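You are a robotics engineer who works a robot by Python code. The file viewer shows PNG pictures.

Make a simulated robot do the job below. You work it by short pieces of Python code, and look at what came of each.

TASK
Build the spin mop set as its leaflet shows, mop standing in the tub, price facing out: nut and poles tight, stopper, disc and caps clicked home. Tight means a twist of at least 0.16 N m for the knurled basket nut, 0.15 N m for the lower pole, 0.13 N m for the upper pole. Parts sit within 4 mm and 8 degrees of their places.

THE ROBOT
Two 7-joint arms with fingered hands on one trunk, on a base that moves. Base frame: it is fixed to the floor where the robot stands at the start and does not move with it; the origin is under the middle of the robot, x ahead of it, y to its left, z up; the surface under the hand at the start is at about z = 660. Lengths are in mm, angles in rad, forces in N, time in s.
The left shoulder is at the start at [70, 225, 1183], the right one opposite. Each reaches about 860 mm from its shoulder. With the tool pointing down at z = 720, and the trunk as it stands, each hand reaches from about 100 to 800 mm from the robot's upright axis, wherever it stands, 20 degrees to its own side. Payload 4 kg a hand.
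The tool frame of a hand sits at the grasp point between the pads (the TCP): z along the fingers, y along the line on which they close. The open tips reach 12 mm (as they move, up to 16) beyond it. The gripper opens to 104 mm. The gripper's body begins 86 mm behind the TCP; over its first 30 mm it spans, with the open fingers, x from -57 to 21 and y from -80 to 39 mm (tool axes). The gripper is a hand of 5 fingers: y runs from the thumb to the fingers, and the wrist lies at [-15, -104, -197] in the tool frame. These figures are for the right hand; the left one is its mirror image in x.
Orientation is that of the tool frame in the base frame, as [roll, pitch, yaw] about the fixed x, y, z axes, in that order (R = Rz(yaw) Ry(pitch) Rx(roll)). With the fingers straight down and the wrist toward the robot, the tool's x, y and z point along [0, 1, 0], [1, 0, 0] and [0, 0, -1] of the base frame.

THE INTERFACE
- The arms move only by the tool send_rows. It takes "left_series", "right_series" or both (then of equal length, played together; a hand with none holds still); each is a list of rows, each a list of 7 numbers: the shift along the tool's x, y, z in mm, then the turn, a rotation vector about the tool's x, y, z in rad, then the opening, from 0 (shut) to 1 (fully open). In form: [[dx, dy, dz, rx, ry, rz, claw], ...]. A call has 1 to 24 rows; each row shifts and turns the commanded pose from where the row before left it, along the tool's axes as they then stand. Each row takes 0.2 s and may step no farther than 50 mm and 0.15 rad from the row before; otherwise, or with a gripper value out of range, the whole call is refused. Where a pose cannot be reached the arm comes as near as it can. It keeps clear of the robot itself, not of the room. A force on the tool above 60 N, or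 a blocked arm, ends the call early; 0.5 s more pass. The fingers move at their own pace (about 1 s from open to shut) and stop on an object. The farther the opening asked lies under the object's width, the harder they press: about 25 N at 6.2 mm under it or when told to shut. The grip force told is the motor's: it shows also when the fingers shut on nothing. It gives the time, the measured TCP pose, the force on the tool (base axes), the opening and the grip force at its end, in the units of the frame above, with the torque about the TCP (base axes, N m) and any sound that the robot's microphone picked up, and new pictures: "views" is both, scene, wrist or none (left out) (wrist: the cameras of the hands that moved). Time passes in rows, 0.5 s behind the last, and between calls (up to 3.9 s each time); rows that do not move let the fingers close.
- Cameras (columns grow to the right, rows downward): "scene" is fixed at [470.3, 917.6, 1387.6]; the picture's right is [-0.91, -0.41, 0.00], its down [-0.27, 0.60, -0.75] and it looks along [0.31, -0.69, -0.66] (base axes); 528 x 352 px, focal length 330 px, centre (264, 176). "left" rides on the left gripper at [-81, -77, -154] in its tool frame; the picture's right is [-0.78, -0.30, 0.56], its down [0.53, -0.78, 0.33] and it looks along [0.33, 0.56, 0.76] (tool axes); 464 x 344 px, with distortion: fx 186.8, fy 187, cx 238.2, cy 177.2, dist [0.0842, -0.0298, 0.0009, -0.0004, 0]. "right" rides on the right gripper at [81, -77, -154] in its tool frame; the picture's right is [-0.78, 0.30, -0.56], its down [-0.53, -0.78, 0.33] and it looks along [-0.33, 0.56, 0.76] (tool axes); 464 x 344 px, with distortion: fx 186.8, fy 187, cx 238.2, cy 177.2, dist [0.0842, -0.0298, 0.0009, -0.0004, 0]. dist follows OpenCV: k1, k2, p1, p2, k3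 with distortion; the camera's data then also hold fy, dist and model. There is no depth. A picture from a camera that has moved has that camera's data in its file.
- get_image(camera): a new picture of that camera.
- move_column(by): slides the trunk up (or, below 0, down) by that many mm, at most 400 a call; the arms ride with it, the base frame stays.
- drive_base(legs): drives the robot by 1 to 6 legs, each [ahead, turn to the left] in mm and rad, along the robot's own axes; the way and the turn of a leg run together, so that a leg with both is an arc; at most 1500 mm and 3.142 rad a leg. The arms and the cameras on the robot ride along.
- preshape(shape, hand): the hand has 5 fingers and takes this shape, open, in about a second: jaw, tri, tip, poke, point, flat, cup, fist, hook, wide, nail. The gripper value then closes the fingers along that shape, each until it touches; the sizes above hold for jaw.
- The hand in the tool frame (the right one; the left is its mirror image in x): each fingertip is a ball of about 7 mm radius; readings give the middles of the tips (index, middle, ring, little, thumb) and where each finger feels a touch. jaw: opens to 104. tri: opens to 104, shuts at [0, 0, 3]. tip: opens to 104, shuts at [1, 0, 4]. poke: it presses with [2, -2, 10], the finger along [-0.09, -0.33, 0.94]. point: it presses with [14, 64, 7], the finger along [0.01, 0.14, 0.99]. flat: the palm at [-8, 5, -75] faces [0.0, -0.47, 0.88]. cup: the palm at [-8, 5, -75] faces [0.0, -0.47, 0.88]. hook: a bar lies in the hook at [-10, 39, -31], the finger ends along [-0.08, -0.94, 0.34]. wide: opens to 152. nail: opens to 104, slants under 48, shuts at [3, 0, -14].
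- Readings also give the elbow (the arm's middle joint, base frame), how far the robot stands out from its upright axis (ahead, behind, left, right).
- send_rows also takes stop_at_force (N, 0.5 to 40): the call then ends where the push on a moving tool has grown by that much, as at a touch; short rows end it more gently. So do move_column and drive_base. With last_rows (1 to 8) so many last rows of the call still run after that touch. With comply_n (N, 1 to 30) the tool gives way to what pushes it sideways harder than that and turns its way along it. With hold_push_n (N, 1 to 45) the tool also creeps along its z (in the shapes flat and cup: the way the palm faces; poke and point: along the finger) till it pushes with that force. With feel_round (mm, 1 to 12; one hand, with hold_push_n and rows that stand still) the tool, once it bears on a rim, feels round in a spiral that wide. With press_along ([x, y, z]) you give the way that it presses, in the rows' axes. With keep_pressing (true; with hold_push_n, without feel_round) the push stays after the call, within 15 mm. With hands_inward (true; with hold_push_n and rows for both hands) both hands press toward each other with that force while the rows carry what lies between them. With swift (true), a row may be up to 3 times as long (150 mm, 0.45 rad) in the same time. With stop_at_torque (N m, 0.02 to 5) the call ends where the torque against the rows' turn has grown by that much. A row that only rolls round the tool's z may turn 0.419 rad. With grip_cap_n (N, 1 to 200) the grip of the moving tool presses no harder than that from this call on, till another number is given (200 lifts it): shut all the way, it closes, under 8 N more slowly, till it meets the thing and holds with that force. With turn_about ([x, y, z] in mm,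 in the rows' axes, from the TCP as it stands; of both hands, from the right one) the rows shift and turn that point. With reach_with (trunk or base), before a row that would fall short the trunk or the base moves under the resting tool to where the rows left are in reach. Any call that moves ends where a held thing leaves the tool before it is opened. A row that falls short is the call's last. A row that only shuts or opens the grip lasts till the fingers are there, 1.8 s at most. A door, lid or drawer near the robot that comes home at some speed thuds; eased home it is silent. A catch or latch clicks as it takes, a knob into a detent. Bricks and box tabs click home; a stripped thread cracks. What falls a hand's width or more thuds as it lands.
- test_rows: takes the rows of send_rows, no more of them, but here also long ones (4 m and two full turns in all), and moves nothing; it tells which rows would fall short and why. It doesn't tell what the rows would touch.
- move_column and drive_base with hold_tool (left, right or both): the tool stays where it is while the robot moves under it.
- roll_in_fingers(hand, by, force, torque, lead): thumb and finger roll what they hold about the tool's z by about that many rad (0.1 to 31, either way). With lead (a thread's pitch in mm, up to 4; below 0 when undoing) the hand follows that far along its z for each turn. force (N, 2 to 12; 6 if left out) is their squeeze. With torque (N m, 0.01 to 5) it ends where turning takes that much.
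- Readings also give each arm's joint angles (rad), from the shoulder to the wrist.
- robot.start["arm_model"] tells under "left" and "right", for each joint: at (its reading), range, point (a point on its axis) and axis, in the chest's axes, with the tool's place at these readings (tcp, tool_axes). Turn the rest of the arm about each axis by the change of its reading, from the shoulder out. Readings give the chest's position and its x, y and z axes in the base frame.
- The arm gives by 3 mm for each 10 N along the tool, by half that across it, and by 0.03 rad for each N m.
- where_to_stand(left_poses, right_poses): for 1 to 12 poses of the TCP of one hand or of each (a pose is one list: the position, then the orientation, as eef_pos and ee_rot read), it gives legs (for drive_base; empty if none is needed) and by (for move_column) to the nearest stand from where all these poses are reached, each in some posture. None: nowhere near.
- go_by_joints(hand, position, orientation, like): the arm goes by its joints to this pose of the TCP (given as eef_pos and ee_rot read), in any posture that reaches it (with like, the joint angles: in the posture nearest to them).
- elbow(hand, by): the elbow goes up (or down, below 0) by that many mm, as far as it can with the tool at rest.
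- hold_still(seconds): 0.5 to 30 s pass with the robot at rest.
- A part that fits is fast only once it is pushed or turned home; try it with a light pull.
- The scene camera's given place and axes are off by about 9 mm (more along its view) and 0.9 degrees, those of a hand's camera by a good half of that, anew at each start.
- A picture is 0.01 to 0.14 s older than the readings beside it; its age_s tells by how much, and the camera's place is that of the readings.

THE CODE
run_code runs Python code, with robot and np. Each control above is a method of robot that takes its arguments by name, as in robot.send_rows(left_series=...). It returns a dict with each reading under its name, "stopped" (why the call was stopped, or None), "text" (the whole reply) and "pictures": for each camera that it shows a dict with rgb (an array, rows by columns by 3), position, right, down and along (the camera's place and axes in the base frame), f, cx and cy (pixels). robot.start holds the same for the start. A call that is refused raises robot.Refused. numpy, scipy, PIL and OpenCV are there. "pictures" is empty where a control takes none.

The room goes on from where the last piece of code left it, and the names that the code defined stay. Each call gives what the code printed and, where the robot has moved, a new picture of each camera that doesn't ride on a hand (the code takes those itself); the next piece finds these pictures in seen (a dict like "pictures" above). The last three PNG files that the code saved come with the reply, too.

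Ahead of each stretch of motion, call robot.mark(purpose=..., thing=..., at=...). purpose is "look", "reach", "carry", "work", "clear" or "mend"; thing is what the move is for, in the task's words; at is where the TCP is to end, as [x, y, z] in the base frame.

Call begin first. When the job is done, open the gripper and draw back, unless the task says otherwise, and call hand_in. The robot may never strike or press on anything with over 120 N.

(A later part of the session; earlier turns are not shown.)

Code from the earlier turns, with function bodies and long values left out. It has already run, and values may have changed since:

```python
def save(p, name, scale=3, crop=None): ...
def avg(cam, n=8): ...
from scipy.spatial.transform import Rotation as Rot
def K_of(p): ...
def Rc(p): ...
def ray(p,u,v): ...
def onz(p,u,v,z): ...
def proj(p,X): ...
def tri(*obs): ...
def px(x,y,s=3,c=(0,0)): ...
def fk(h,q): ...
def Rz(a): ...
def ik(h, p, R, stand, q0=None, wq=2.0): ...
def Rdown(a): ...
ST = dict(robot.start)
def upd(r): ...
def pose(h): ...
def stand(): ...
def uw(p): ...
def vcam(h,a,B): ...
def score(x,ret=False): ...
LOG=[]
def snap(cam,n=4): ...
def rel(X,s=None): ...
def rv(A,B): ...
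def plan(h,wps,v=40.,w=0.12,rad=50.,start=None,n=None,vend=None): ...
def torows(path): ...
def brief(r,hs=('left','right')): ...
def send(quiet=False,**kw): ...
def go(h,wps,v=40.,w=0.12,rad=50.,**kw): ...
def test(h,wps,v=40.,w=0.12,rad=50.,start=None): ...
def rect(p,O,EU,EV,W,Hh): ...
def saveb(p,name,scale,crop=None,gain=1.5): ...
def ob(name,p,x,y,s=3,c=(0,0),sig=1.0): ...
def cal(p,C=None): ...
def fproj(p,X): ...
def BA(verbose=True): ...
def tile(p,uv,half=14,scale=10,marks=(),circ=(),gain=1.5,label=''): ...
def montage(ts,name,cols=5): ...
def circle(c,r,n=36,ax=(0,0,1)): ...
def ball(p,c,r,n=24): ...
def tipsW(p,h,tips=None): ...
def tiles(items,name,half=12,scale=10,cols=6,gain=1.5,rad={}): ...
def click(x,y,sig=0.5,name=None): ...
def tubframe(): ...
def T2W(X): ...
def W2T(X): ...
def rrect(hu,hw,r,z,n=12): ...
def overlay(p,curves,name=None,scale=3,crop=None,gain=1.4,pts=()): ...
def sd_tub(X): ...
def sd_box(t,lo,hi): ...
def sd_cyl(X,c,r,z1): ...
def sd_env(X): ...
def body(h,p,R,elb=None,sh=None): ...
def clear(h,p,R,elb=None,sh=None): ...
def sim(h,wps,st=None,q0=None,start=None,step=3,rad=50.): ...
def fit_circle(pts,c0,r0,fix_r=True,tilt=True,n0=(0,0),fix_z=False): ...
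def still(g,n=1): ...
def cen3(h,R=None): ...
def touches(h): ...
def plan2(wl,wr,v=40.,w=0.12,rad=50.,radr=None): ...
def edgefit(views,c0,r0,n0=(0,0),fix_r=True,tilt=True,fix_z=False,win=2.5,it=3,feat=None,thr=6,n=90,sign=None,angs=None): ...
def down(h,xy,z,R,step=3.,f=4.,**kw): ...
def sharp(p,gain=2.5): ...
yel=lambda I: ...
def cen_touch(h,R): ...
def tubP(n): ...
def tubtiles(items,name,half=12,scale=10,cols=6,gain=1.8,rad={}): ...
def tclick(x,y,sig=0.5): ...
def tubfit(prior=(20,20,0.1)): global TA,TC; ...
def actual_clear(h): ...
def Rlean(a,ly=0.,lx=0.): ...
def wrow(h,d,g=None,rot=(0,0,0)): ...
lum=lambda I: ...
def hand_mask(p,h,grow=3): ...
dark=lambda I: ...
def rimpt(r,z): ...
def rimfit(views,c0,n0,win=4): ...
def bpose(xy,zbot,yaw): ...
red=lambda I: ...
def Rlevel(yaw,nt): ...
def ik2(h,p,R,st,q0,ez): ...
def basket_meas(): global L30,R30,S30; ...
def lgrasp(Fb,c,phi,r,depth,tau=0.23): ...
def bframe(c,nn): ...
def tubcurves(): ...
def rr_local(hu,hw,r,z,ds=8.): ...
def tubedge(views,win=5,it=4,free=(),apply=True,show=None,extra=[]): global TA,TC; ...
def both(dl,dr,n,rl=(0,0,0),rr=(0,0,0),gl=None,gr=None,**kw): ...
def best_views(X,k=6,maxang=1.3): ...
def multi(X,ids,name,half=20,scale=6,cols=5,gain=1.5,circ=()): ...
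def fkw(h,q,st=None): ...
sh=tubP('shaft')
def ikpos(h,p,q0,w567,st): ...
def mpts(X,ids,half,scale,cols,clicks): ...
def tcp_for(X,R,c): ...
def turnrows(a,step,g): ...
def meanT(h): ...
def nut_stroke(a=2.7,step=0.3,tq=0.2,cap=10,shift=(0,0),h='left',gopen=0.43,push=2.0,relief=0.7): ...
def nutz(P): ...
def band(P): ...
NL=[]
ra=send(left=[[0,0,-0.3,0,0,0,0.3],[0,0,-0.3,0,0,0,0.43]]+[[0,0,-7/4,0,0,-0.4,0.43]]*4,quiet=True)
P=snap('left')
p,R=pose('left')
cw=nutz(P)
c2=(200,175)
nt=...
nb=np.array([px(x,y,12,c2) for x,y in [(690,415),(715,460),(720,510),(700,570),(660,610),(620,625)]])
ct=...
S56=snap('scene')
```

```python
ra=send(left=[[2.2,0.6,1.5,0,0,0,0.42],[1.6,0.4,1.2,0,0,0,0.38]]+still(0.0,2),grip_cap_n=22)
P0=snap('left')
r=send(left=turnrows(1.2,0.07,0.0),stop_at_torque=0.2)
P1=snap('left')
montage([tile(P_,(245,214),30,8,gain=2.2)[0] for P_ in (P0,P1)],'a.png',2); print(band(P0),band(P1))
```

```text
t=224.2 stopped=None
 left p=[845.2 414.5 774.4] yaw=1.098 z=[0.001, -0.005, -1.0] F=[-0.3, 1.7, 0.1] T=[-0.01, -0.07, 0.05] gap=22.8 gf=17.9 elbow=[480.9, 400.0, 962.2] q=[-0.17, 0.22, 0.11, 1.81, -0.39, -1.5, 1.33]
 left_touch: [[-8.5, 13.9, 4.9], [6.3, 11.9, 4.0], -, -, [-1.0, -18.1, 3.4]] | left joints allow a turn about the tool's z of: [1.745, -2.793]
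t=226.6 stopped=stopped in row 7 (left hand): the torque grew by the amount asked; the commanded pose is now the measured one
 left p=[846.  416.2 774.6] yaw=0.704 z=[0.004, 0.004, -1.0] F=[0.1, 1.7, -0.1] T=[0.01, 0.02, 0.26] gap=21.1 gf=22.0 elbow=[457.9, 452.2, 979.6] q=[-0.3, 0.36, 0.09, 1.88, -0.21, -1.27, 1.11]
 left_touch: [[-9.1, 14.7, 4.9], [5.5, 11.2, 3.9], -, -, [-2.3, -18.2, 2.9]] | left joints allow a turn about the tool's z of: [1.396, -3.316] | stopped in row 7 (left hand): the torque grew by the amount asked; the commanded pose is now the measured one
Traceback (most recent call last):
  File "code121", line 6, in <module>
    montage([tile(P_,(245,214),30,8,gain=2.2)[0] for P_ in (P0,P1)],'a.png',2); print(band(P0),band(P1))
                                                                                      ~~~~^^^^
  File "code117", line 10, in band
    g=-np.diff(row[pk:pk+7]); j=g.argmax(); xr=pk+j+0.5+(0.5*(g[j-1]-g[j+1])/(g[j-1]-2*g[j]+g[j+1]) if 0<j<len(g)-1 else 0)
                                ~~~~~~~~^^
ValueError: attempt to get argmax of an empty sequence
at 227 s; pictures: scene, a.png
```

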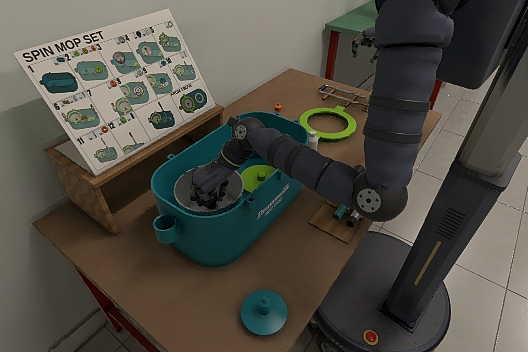

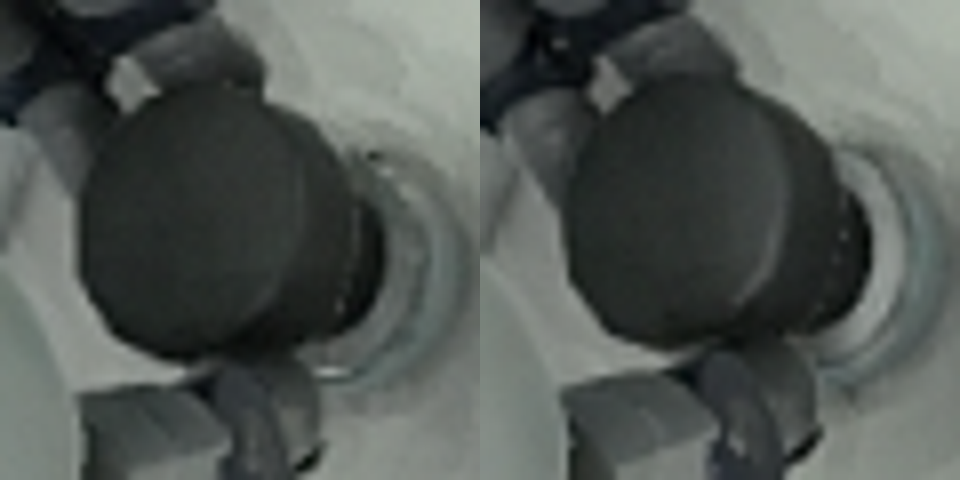

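```python
RG=np.array([700,-220,680.])
v=best_views(RG,12,1.5); print(v)
S57=snap('scene',8)
saveb(S57,'a.png',14,crop=(290,95,370,150),gain=1.2)
ids=[a[1] for a in v if a[2]!='scene'][:8]
multi(RG,ids,'b.png',half=90,scale=2,cols=4,gain=1.3)
```

```text
[(np.float64(1.95), 104, 'left'), (np.float64(2.01), 103, 'left'), (np.float64(2.07), 95, 'left'), (np.float64(2.07), 96, 'left'), (np.float64(2.17), 97, 'left'), (np.float64(2.18), 93, 'right'), (np.float64(2.38), 92, 'left'), (np.float64(2.91), 20, 'left'), (np.float64(2.92), 21, 'left'), (np.float64(2.98), 2, 'right'), (np.float64(3.11), 17, 'left'), (np.float64(3.12), 22, 'left')]
at 227 s; pictures: a.png, b.png
```

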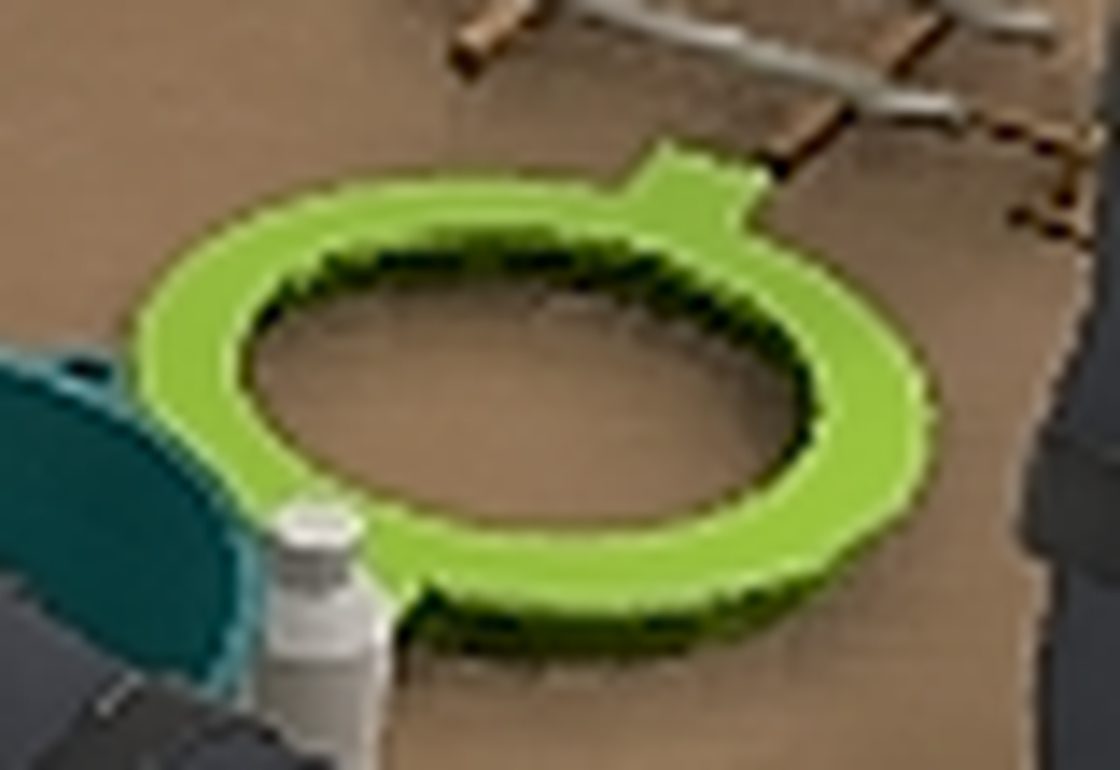

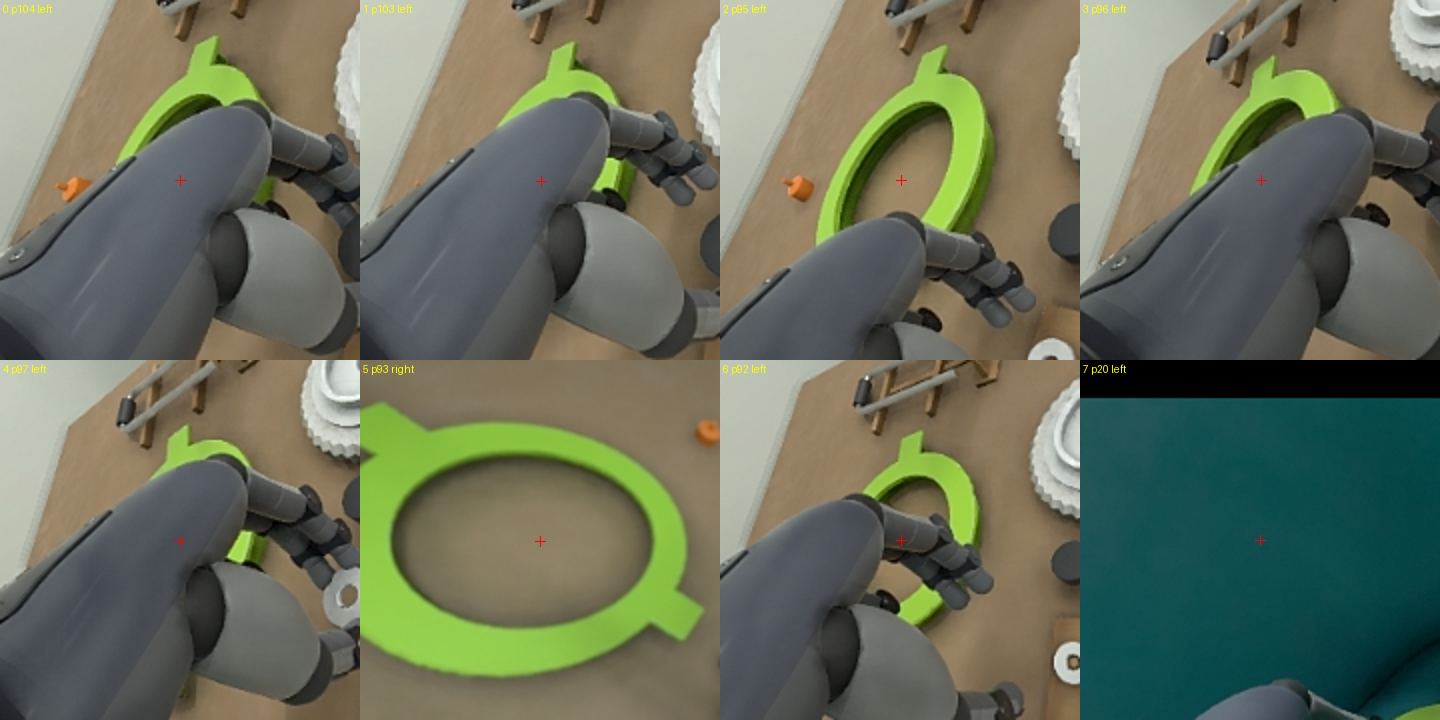

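```python
saveb(LOG[95],'a.png',8,crop=(90,60,220,210),gain=1.3)
saveb(LOG[104],'b.png',12,crop=(70,55,160,135),gain=1.5)
saveb(LOG[93],'c.png',6,crop=(0,105,190,265),gain=1.2)
```

```text
at 227 s; pictures: a.png, b.png, c.png
```

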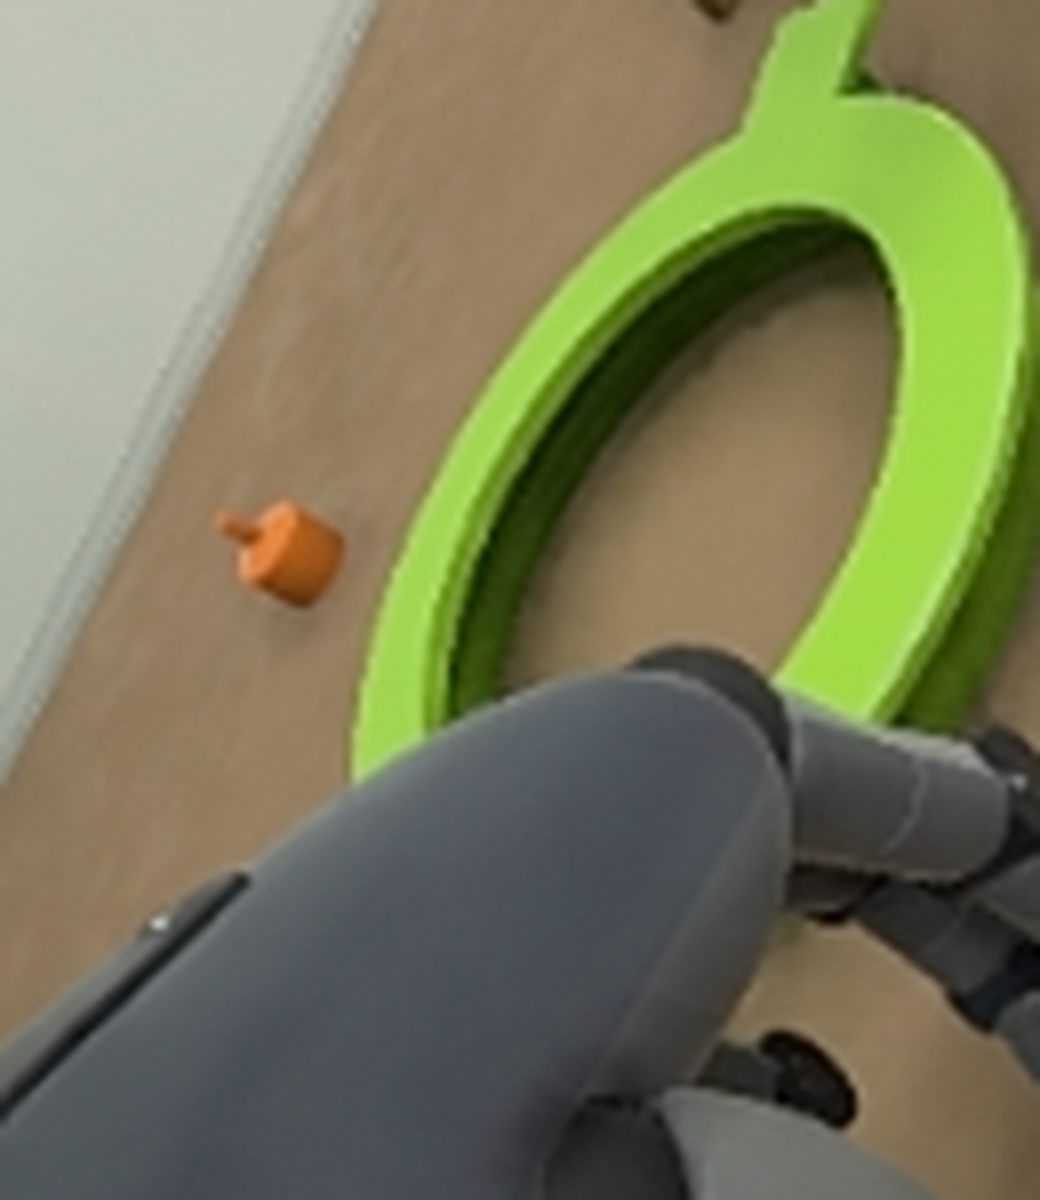

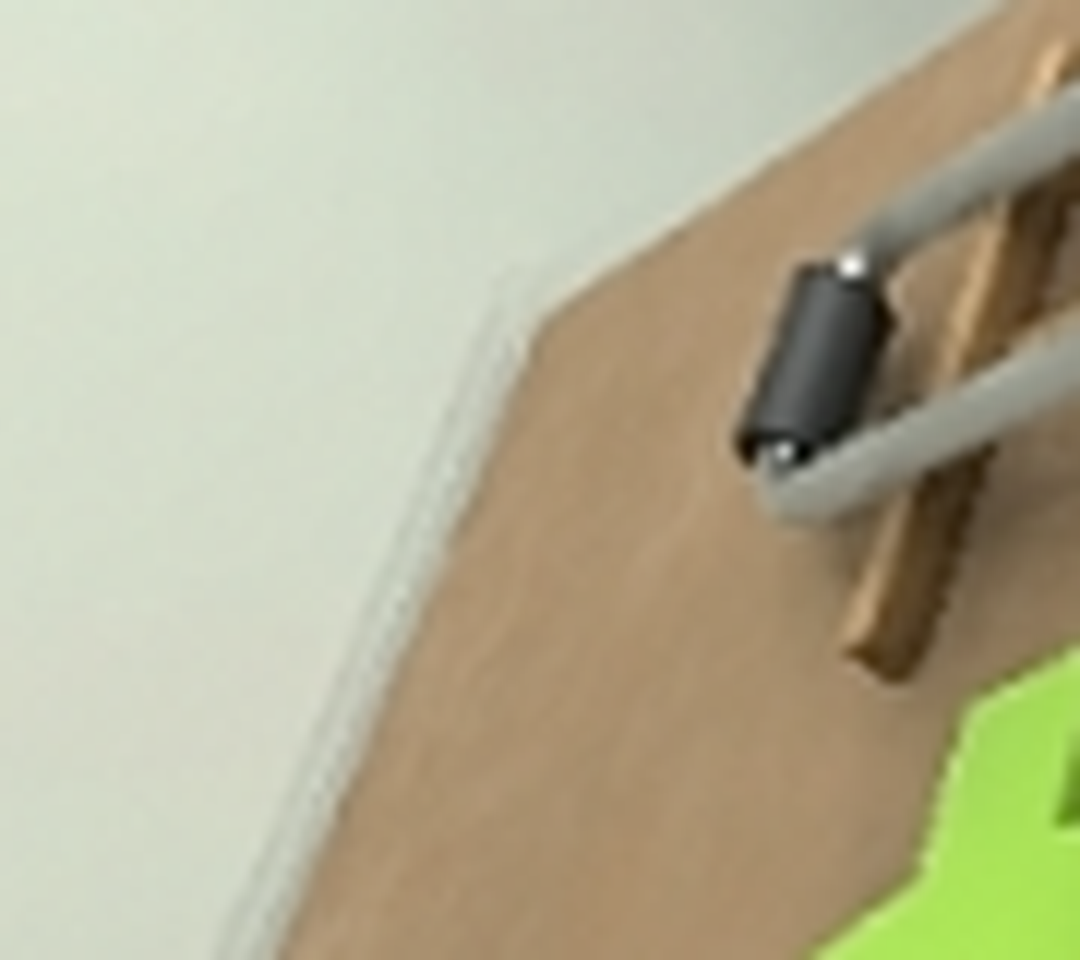

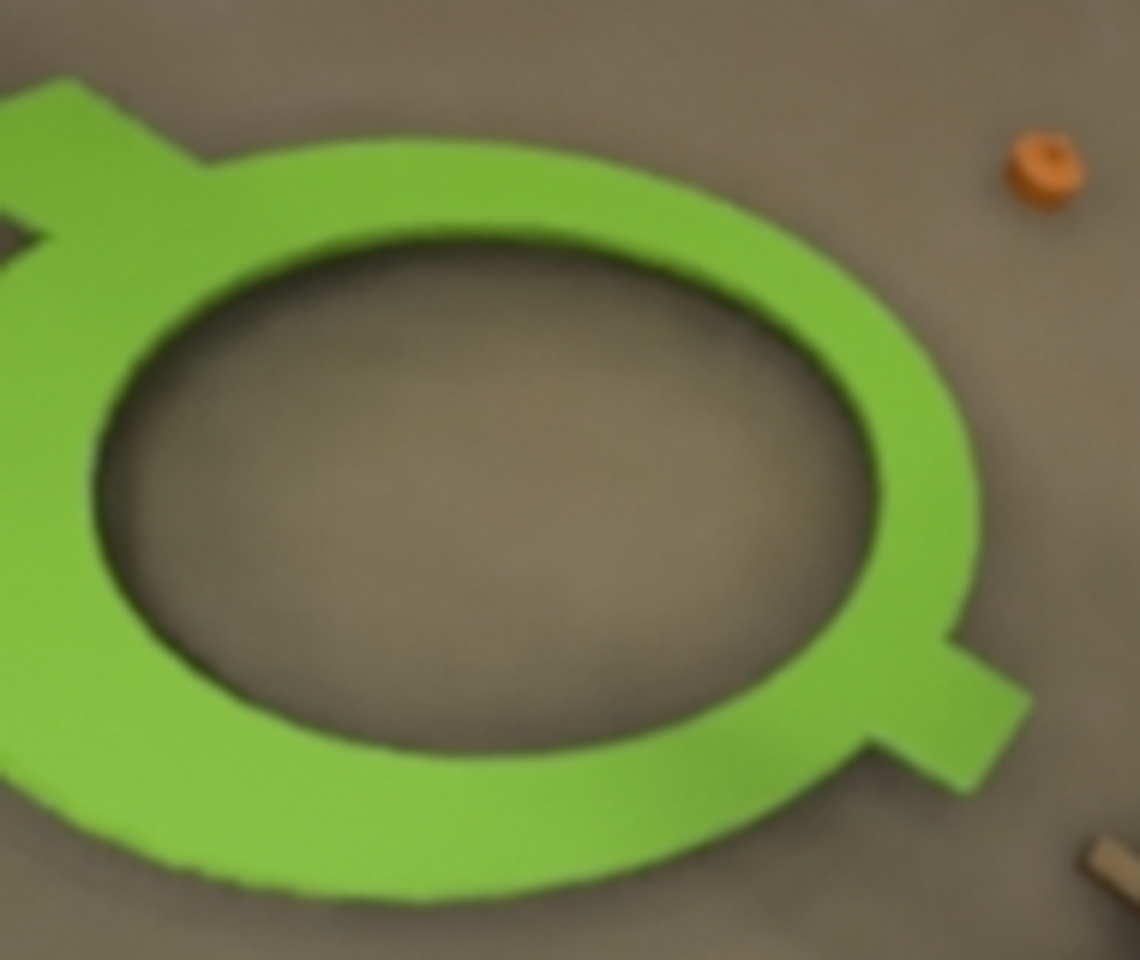

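```python
P95,P93=LOG[95],LOG[93]
o95=np.array([px(x,y,8,(90,60)) for x,y in [(352,760),(368,650),(415,520),(490,390),(580,270),(680,180),(735,140),(880,93),(950,112),(1000,170),(1026,260),(1020,380),(990,500),(930,625),(875,710)]])
i95=np.array([px(x,y,8,(90,60)) for x,y in [(425,700),(440,600),(490,470),(560,370),(660,265),(740,218),(800,203),(860,222),(895,280),(903,360),(885,470),(845,575),(790,665)]])
o93=np.array([px(x,y,6,(0,105)) for x,y in [(230,160),(420,136),(600,157),(760,217),(890,310),(965,420),(982,520),(965,600),(830,772),(700,850),(560,892),(420,902),(260,886),(100,830)]])
i93=np.array([px(x,y,6,(0,105)) for x,y in [(92,490),(115,585),(190,675),(320,738),(480,758),(640,737),(780,675),(860,585),(880,490),(840,380),(720,280),(490,225),(300,255),(150,345)]])
oS=np.array([px(x,y,14,(290,95)) for x,y in [(135,345),(190,250),(320,190),(480,172),(600,185),(800,262),(890,330),(935,420),(900,505),(800,575),(620,608),(480,598),(200,465)]])
iS=np.array([px(x,y,14,(290,95)) for x,y in [(238,355),(280,440),(400,505),(580,535),(740,505),(815,420),(770,320),(640,245),(490,228),(330,255)]])
co=fit_circle([(P95,o95),(P93,o93),(S57,oS)],[700,-220,685],107,fix_r=False,tilt=False); print(co)
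ci=fit_circle([(P95,i95),(P93,i93),(S57,iS)],[700,-220,685],80,fix_r=False,tilt=False); print(ci)
zt=(co[0][2]+ci[0][2])/2
for nm,(x,y) in dict(a=(1035,700),b=(970,797),c=(945,638),d=(872,738),e=(68,75),f=(207,165),g=(52,236)).items():
    X=onz(cal(P93),*px(x,y,6,(0,105)),zt); print(nm,X,(X-co[0])[:2], np.linalg.norm((X-co[0])[:2]).round(1), np.arctan2(*(X-co[0])[1::-1]).round(3))
for nm,(x,y) in dict(a=(660,142),b=(778,172),c=(622,188),d=(742,228)).items():
    X=onz(cal(S57),*px(x,y,14,(290,95)),zt); print('S',nm,X, np.linalg.norm((X-co[0])[:2]).round(1), np.arctan2(*(X-co[0])[1::-1]).round(3))
c=co[0]
overlay(P95,[circle(c,co[2],90),circle(c-[0,0,6],co[2],90),circle([c[0],c[1],661],100,90),circle(c-[0,0,6],ci[2],90),circle([c[0],c[1],661],96,90)],'a.png',8,crop=(110,45,240,195),gain=1.5)
```

```text
(array([ 706.02, -219.19,  687.34]), array([0., 0., 1.]), np.float64(112.8163504604948), np.float64(1.2634572309409735))
(array([ 705.2 , -219.2 ,  688.71]), array([0., 0., 1.]), np.float64(81.11625857260448), np.float64(0.791229342728677))
a [ 705.33 -364.03  688.02] [  -0.7  -144.84] 144.8 -1.576
b [ 669.53 -359.76  688.02] [ -36.49 -140.57] 145.2 -1.825
c [ 710.46 -329.94  688.02] [   4.44 -110.75] 110.8 -1.531
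d [ 673.32 -326.84  688.02] [ -32.7  -107.65] 112.5 -1.866
e [741.42 -78.5  688.02] [ 35.39 140.68] 145.1 1.324
f [ 737.57 -112.23  688.02] [ 31.54 106.96] 111.5 1.284
g [ 701.65 -108.8   688.02] [ -4.38 110.39] 110.5 1.61
S a [ 707.33 -367.36  688.02] 148.2 -1.562
S b [ 670.06 -364.6   688.02] 149.8 -1.813
S c [ 710.32 -335.15  688.02] 116.0 -1.534
S d [ 671.56 -327.22  688.02] 113.4 -1.88
at 227 s; pictures: a.png
```

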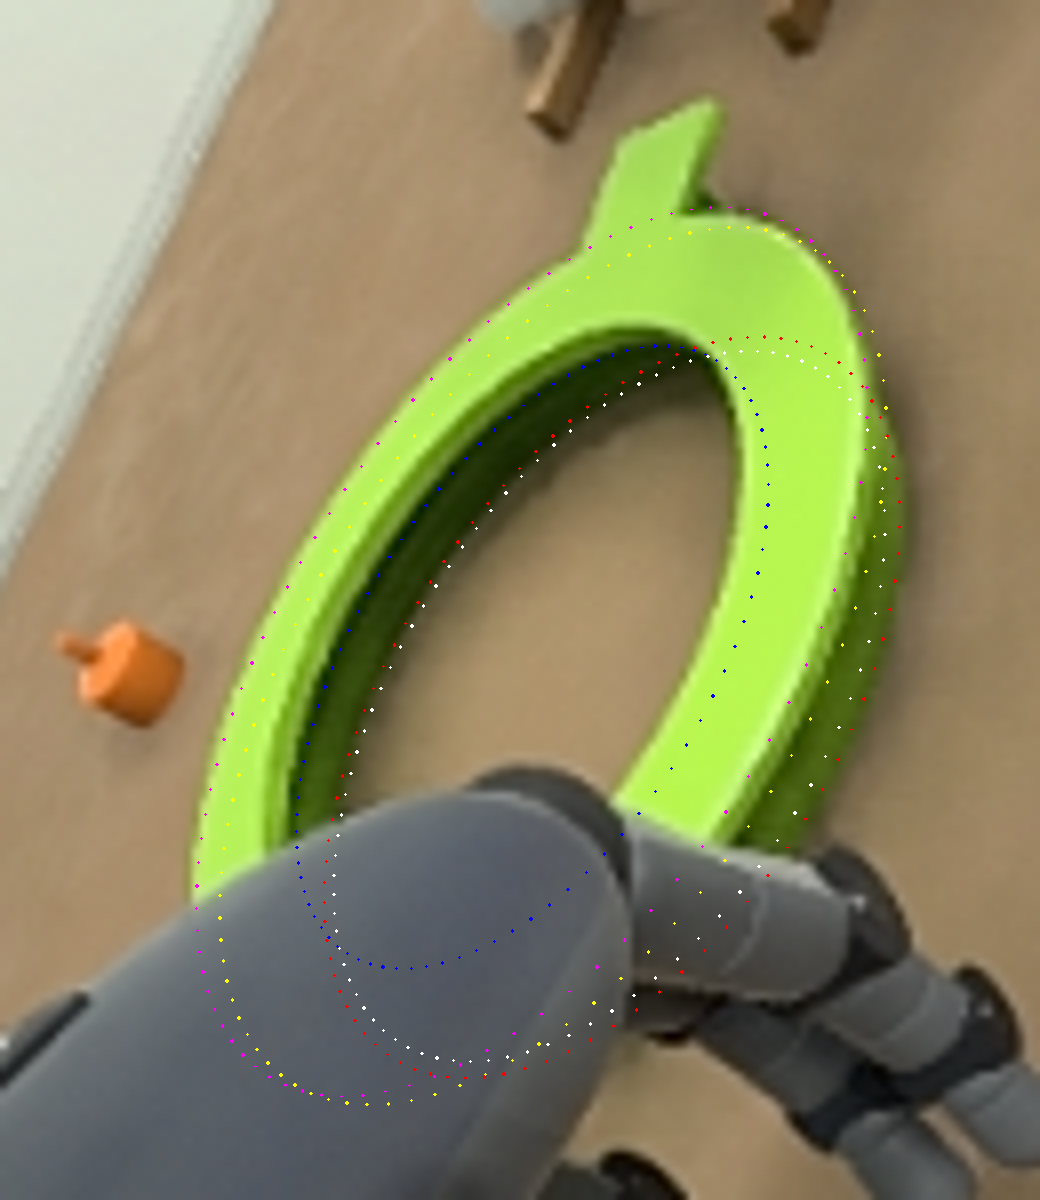

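```python
RG=np.array([705.6,-219.2,688.]); RA=1.44
st2=(360.,123.,0.0,1282.5)
yg=RA-np.pi/2; pg=RG-96.5*np.array([np.cos(yg),np.sin(yg),0])+[0,0,0]
for lx in (0,-0.2):
    q,e,pts=ik('right',pg,Rlean(yg,0,lx),st2,[0.2,0.2,-0.2,1.9,0,-1.3,0.2],wq=1.); print(e,q,pts[3].round(0))
    pf=np.array([828.1,315.9,857.])
    sim('right',[(pg+[0,0,100],Rlean(yg,0,lx),0),([660,-100,900],Rlean(0.3,0,lx),0),([790,200,915],Rlean(1.2,0,lx),0),(pf+[0,0,40],Rlean(1.37,0,lx),0),(pf,Rlean(1.37,0,lx),0)],st=st2,q0=q,start=(pg,Rlean(yg,0,lx)),step=4)
p,R=pose('left')
wl=[(p+[0,0,15],R,0.43),(p+[0,0,80],Rdown(0.5),0.43),([850,420,910],Rdown(-0.7),0.5)]
sim('left',wl); test('left',wl)
```

```text
0.007642635217997954 [-0.74  0.3   0.09  1.85  0.15 -0.49  0.24] [ 233. -201. 1036.]
[ 610. -207.  688.] e=0 [-0.74  0.3   0.09  1.85  0.15 -0.49  0.24] elb [ 233. -201. 1036.] [(58, 'palm', 'table'), (134, 'palm', 'card')]
[ 622. -181.  814.] e=0 [-0.86  0.41  0.15  2.3   0.22 -0.81  0.26] elb [ 215. -235. 1070.] [(182, 'palm', 'bottle'), (184, 'palm', 'table')]
[676. -63. 902.] e=1 [-0.43  0.54 -0.17  2.49  0.33 -1.26  0.15] elb [ 328. -270. 1017.] [(163, 'palm', 'tub'), (170, 'palm', 'bottle')]
[740.  84. 909.] e=0 [ 0.09  0.3  -0.57  2.21  0.41 -1.45 -0.09] elb [ 475. -189.  967.] [(91, 'palm', 'tub'), (185, 'palm', 'bottle')]
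[800. 231. 910.] e=0 [ 0.45 -0.01 -0.75  1.69  0.56 -1.41 -0.36] elb [585. -84. 991.] [(135, 'palm', 'tub'), (183, 'palm', 'stand')]
[828. 316. 857.] e=0 [ 0.57 -0.22 -0.81  1.2   0.6  -1.18 -0.56] elb [ 613.  -17. 1021.] [(92, 'palm', 'tub'), (151, 'palm', 'stand')]
0.008919204551676508 [-0.79  0.22  0.12  1.77  0.06 -0.17  0.26] [ 216. -177. 1041.]
[ 610. -207.  688.] e=0 [-0.79  0.22  0.12  1.77  0.06 -0.17  0.26] elb [ 216. -177. 1041.] [(59, 'palm', 'table'), (134, 'palm', 'card')]
[ 622. -181.  814.] e=0 [-0.96  0.34  0.15  2.25  0.12 -0.47  0.27] elb [ 187. -214. 1088.] [(185, 'palm', 'table'), (186, 'palm', 'bottle')]
[676. -63. 902.] e=0 [-0.64  0.59 -0.12  2.49  0.27 -0.87  0.16] elb [ 282. -284. 1050.] [(171, 'palm', 'tub'), (173, 'palm', 'bottle')]
[740.  84. 909.] e=0 [-0.02  0.42 -0.55  2.25  0.45 -1.13 -0.1 ] elb [ 440. -228.  977.] [(92, 'palm', 'tub'), (181, 'palm', 'bottle')]
[800. 231. 910.] e=0 [ 0.4   0.11 -0.77  1.76  0.69 -1.16 -0.39] elb [ 570. -125.  984.] [(137, 'palm', 'tub'), (185, 'palm', 'stand')]
[828. 316. 857.] e=0 [ 0.52 -0.1  -0.84  1.28  0.79 -0.99 -0.64] elb [ 604.  -53. 1006.] [(92, 'palm', 'tub'), (152, 'palm', 'stand')]
[846. 416. 775.] e=0 [-0.3   0.36  0.09  1.88 -0.2  -1.27  1.11] elb [459. 451. 983.] [(53, 'palm', 'tub'), (59, 'palm', 'holder')]
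[846. 416. 849.] e=0 [-0.36  0.51  0.16  2.1   0.04 -1.34  0.92] elb [ 461.  500. 1009.] [(77, 'palm', 'tub'), (100, 'palm', 'holder')]
[847. 417. 872.] e=0 [-0.48  0.69  0.24  2.13  0.34 -1.15  0.68] elb [ 461.  552. 1052.] [(91, 'palm', 'tub'), (117, 'palm', 'holder')]
[848. 418. 888.] e=0 [-0.61  0.89  0.33  2.1   0.69 -0.93  0.37] elb [ 473.  595. 1106.] [(104, 'palm', 'tub'), (131, 'palm', 'holder')]
[850. 420. 904.] e=0 [-0.71  1.06  0.41  2.02  1.12 -0.78 -0.09] elb [ 494.  622. 1155.] [(119, 'palm', 'tub'), (147, 'palm', 'holder')]
[850. 420. 910.] e=0 [-0.73  1.1   0.43  1.99  1.29 -0.79 -0.3 ] elb [ 502.  626. 1165.] [(124, 'palm', 'tub'), (153, 'palm', 'holder')]
every row is in reach
left fingertips at the last pose, as now bent (base frame): [[858.0, 400.0, 906.0], [866.0, 417.0, 907.0], [861.0, 442.0, 976.0], [869.0, 451.0, 981.0], [831.0, 432.0, 907.0]]
at 227 s; pictures: scene
```

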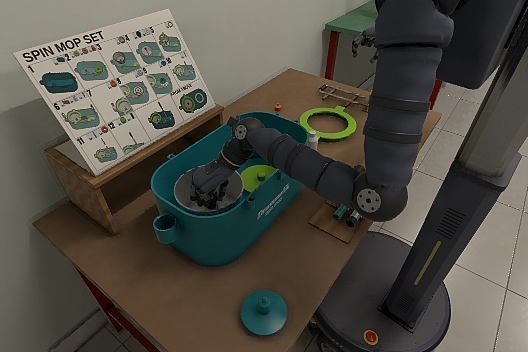

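```python
robot.mark(purpose='clear',thing='knurled basket nut',at=[740,548,910])
rows=[[0,0,0,0,0,-0.03,0.32],[0,0,-0.5,0,0,0,0.44]]
r=send(left=rows,quiet=True)
p,R=pose('left')
wl=[(p+[0,0,15],R,0.45),(p+[0,0,80],Rdown(0.45),0.45),([850,420,910],Rdown(-0.7),0.5)]
r=go('left',wl,w=0.14,rad=30)
L58=snap('left')
r=upd(robot.drive_base(legs=[[0,0.295]])); brief(r); print(stand())
L59=snap('left'); S59=snap('scene'); R59=snap('right')
overlay(L58,[circle([*sh[:2],747],15.2,24),circle([*sh[:2],777],16,24)],'a.png',8,crop=(200,120,340,260),gain=1.5)
saveb(L59,'b.png',3,gain=1.3); saveb(R59,'c.png',3,gain=1.3)
tubedge([L58,L59,S59])
```

```text
t=231.3 stopped=None
 left p=[851.  420.7 909.6] yaw=-0.705 z=[-0.0, -0.001, -1.0] F=[0.7, -0.2, -0.2] T=[-0.03, 0.0, -0.02] gap=51.6 gf=0.0 elbow=[505.4, 631.1, 1180.3] q=[-0.79, 1.15, 0.44, 1.99, 1.32, -0.72, -0.28]
 left joints allow a turn about the tool's z of: [3.142, -2.793]
t=232.8 stopped=None
 left p=[741.9 550.9 911.4] yaw=-0.404 z=[0.003, -0.003, -1.0] F=[0.5, -0.7, -0.4] T=[-0.03, -0.01, -0.04] gap=51.6 gf=0.1 elbow=[353.9, 655.5, 1183.7] q=[-0.78, 1.16, 0.44, 1.98, 1.32, -0.73, -0.28]
 right p=[ 775.1 -273.5  901.2] yaw=0.301 z=[0.194, 0.059, -0.979] F=[0.2, -0.1, 0.6] T=[0.0, -0.01, 0.0] gap=50.0 gf=0.1 elbow=[338.4, -304.4, 1038.6] q=[-0.44, 0.63, 0.42, 2.02, -2.09, 0.94, 2.72]
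(360.1, 122.2, np.float64(0.002199996450676974), 1282.7)
tubedge [825.41 301.86  -0.2  121.   228.    86.   849.5 ] d [0.2 0.8 0.4] n 150 med 0.2 shaft [847.4 409.8 760.9]
at 233 s; pictures: scene, a.png, b.png, c.png
```

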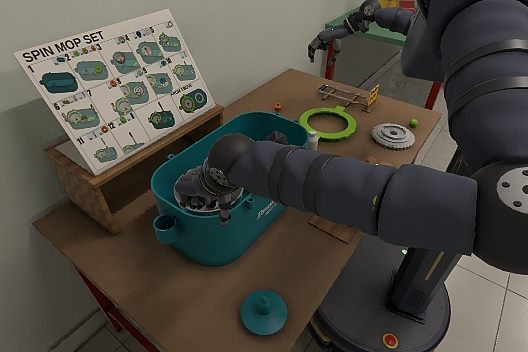

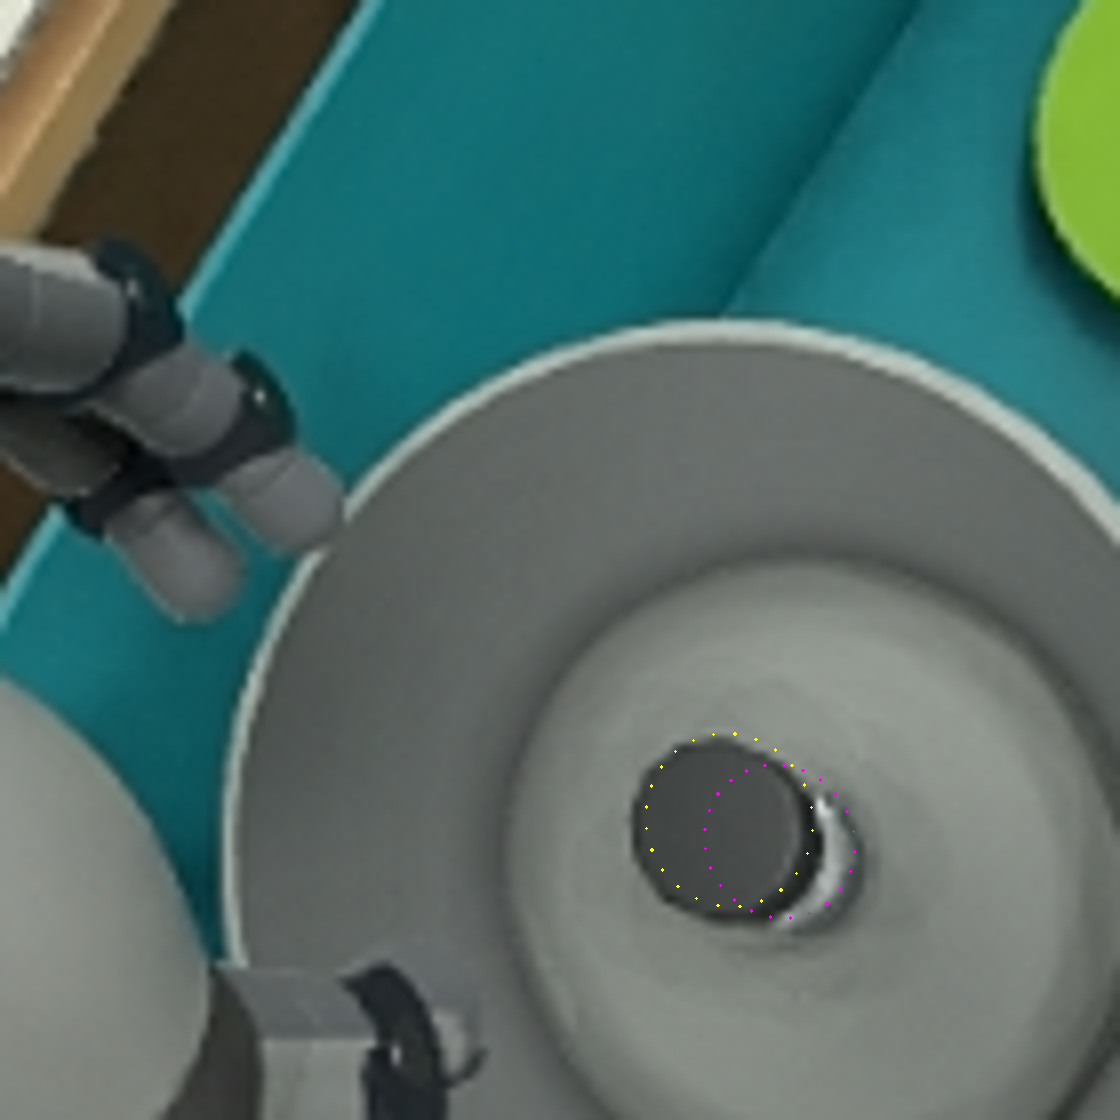

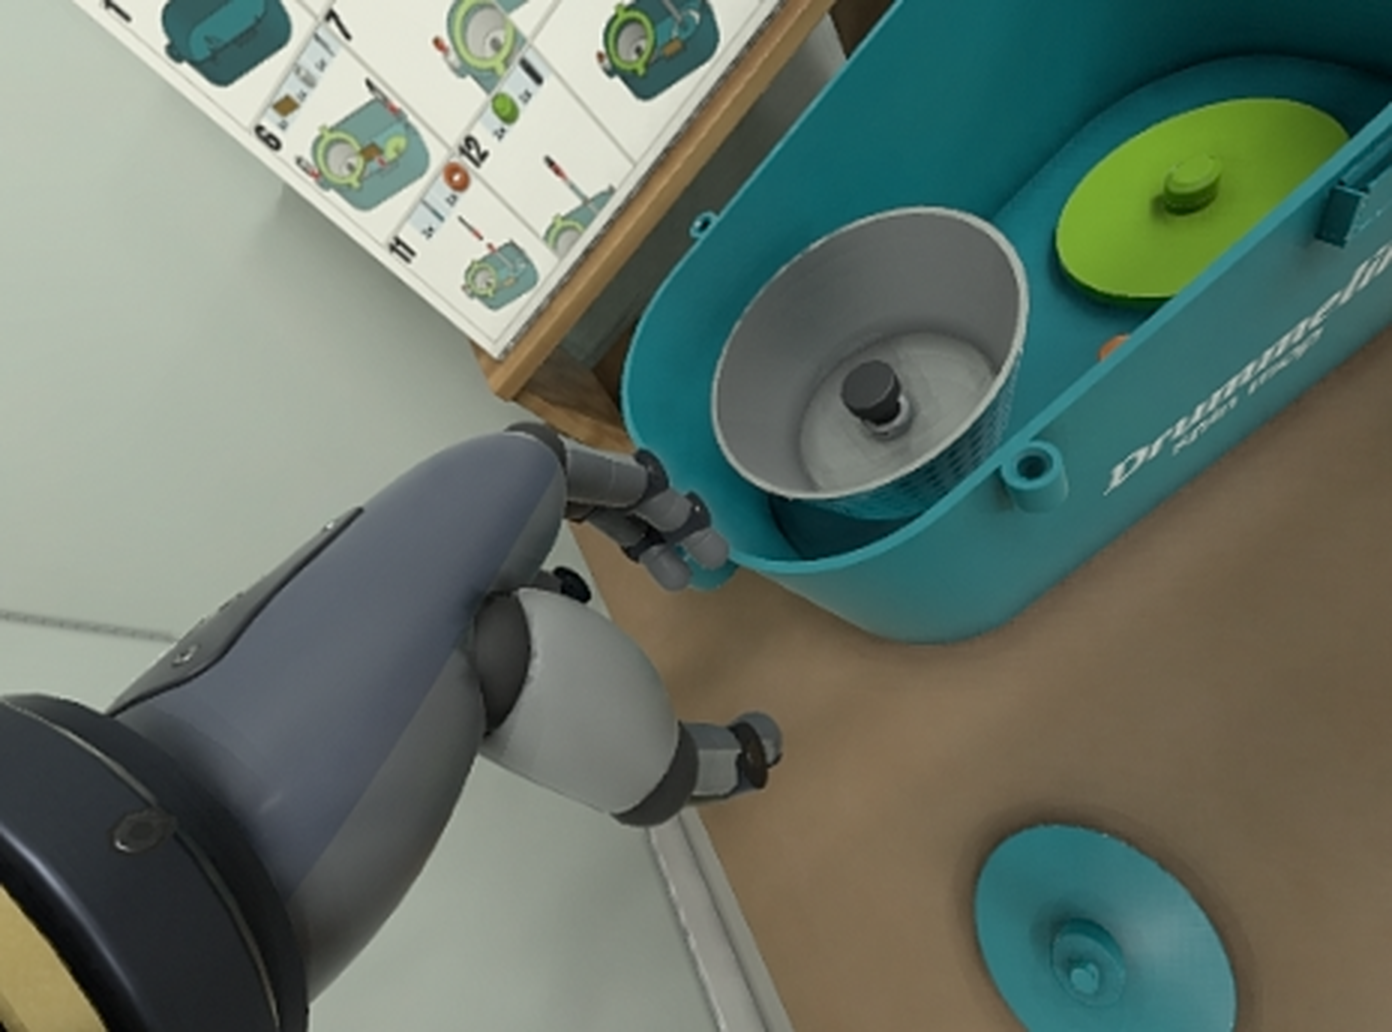

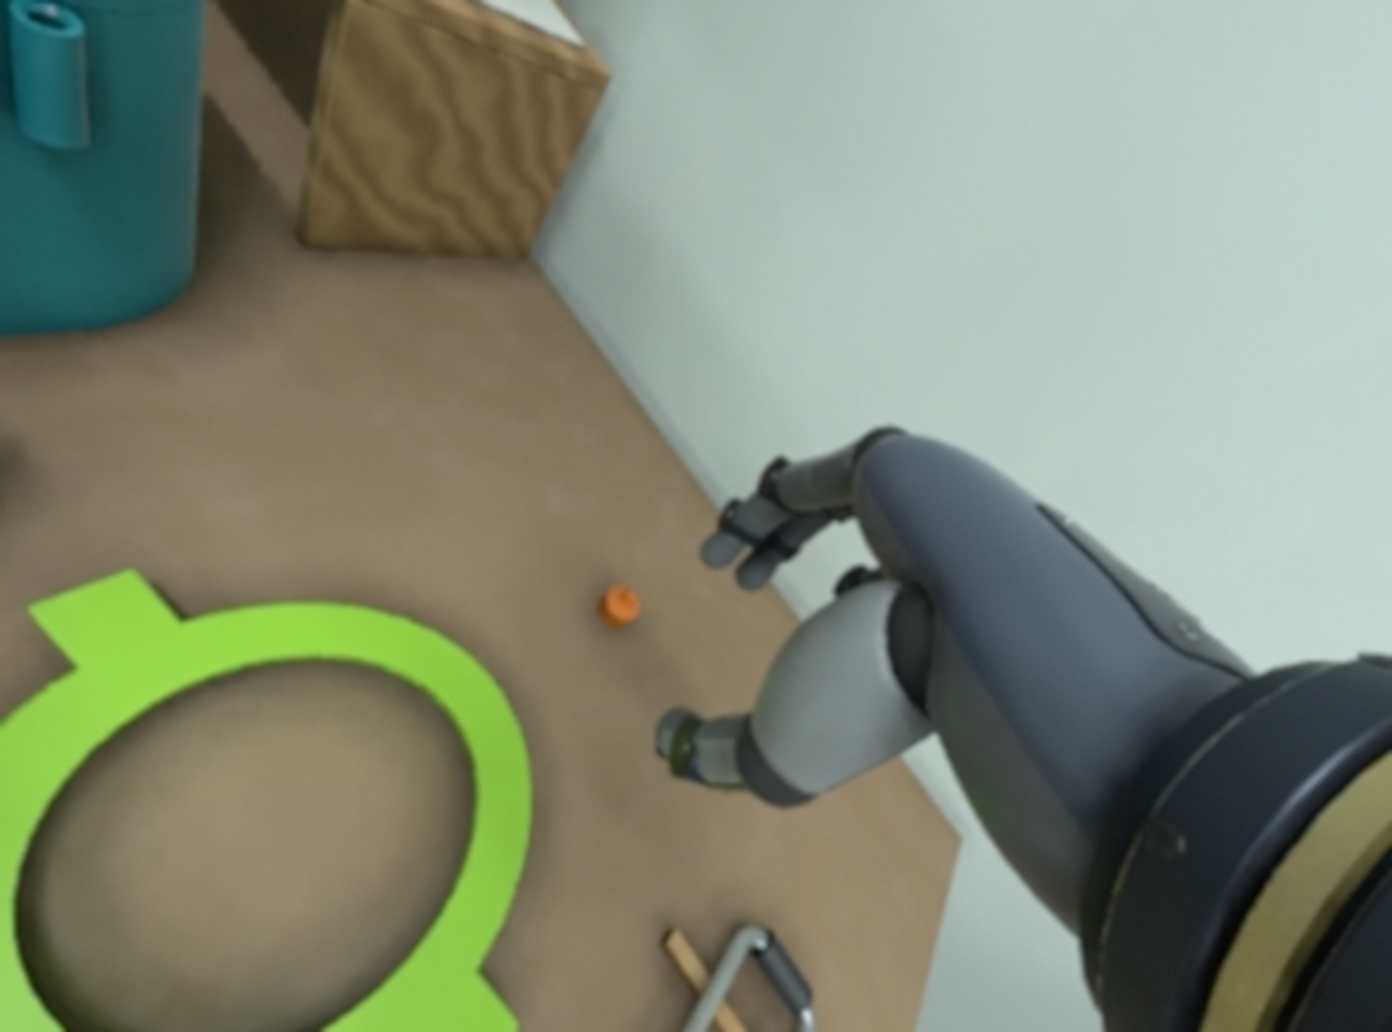

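```python
st=stand(); q1=np.array(ST['right_joint angles'])
RGg=Rlean(yg,0,0.0); ph=pg+[0,0,95]
q2,e,pts=ik('right',ph,RGg,st,[-0.6,0.4,0.0,2.1,0.2,-0.8,0.2],wq=1.); print(q2,e,pts[3])
for t in np.linspace(0,1,9):
    q=q1+(q2-q1)*t; a,B,pts=fkw('right',q); print(a.round(0),B[:,2],q,clear('right',a,B,pts[3],pts[1])[:1])
def eul(R): return Rot.from_matrix(R).as_euler('xyz').tolist()
```

```text
[-0.87  0.33  0.19  2.19  0.21 -0.72  0.26] 0.001856757829269788 [ 206.17 -214.23 1066.93]
[ 776. -274.  902.] [ 0.2   0.06 -0.98] [-0.44  0.63  0.42  2.02 -2.09  0.94  2.72] [(265, 'palm', 'card')]
[ 787. -225.  924.] [ 0.4   0.19 -0.9 ] [-0.49  0.59  0.39  2.04 -1.8   0.73  2.41] [(275, 'flange', 'card')]
[ 796. -203.  952.] [ 0.59  0.25 -0.77] [-0.55  0.56  0.36  2.06 -1.52  0.52  2.1 ] [(266, 'wrist', 'card')]
[ 799. -207.  970.] [ 0.72  0.21 -0.66] [-0.6   0.52  0.33  2.08 -1.23  0.32  1.8 ] [(256, 'wrist', 'card')]
[ 794. -229.  966.] [ 0.77  0.08 -0.63] [-0.65  0.48  0.31  2.1  -0.94  0.11  1.49] [(249, 'wrist', 'card')]
[ 775. -254.  936.] [ 0.71 -0.05 -0.7 ] [-0.71  0.44  0.28  2.13 -0.65 -0.1   1.18] [(246, 'flange', 'card')]
[ 737. -265.  885.] [ 0.54 -0.12 -0.83] [-0.76  0.41  0.25  2.15 -0.37 -0.3   0.88] [(221, 'palm', 'card')]
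[ 680. -250.  828.] [ 0.29 -0.1  -0.95] [-0.81  0.37  0.22  2.17 -0.08 -0.51  0.57] [(181, 'palm', 'card')]
[ 610. -207.  783.] [-0. -0. -1.] [-0.87  0.33  0.19  2.19  0.21 -0.72  0.26] [(153, 'palm', 'table')]
at 233 s; pictures: none, as the robot has not moved
```

```python
robot.mark(purpose='reach',thing='green ring',at=pg.round().tolist())
q2,e,pts=ik('right',pg+[0,0,75],RGg,st,[-0.5,0.5,-0.2,2.1,0.3,-0.8,0.2],wq=1.); print(q2)
r=upd(robot.go_by_joints(hand='right',position=(pg+[0,0,75]).tolist(),orientation=eul(RGg),like=q2.tolist())); brief(r,('right',))
R60=snap('right')
grn=lambda a:a[...,1]-a[...,0]*0.5-a[...,2]*0.5
def ringcurves(c,ang,n=(0,0,1)):
    n=np.array(n,float); n/=np.linalg.norm(n); e=np.array([np.cos(ang),np.sin(ang),0]); e-=n*(e@n); e/=np.linalg.norm(e); f=np.cross(n,e)
    tabs=[c+s*e*a+f*b for s in (1,-1) for a,b in [(x,y) for x in np.linspace(110.5,144,6) for y in (-18,18)]+[(144,y) for y in np.linspace(-18,18,6)]]
    return [circle(c,112,90,n),circle(c,81,90,n),np.array(tabs)]
hand_mask(R60,'right')
co=edgefit([R60],RG,112,fix_r=False,tilt=False,fix_z=True,feat=grn,thr=15,n=180); ci=edgefit([R60],RG,81,fix_r=False,tilt=False,fix_z=True,feat=lambda a:-grn(a),thr=15,n=180); print(co,ci)
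overlay(R60,ringcurves(RG,RA),'a.png',3,gain=1.3)
```

```text
[-0.85  0.35  0.15  2.12  0.17 -0.66  0.3 ]
t=236.4 stopped=None
 right p=[ 608.2 -206.1  764.1] yaw=-0.126 z=[-0.001, 0.004, -1.0] F=[0.2, -0.1, -0.5] T=[0.01, 0.0, -0.02] gap=50.0 gf=0.0 elbow=[209.9, -218.1, 1066.0] q=[-0.86, 0.36, 0.15, 2.12, 0.18, -0.66, 0.31]
(array([ 704.63, -218.87,  688.  ]), array([0., 0., 1.]), np.float64(112.8583326071766), np.float64(0.5462236308629619), [98]) (array([ 704.17, -215.93,  688.  ]), array([0., 0., 1.]), np.float64(78.82460212420906), np.float64(0.7264927451907524), [99])
at 236 s; pictures: scene, a.png
```

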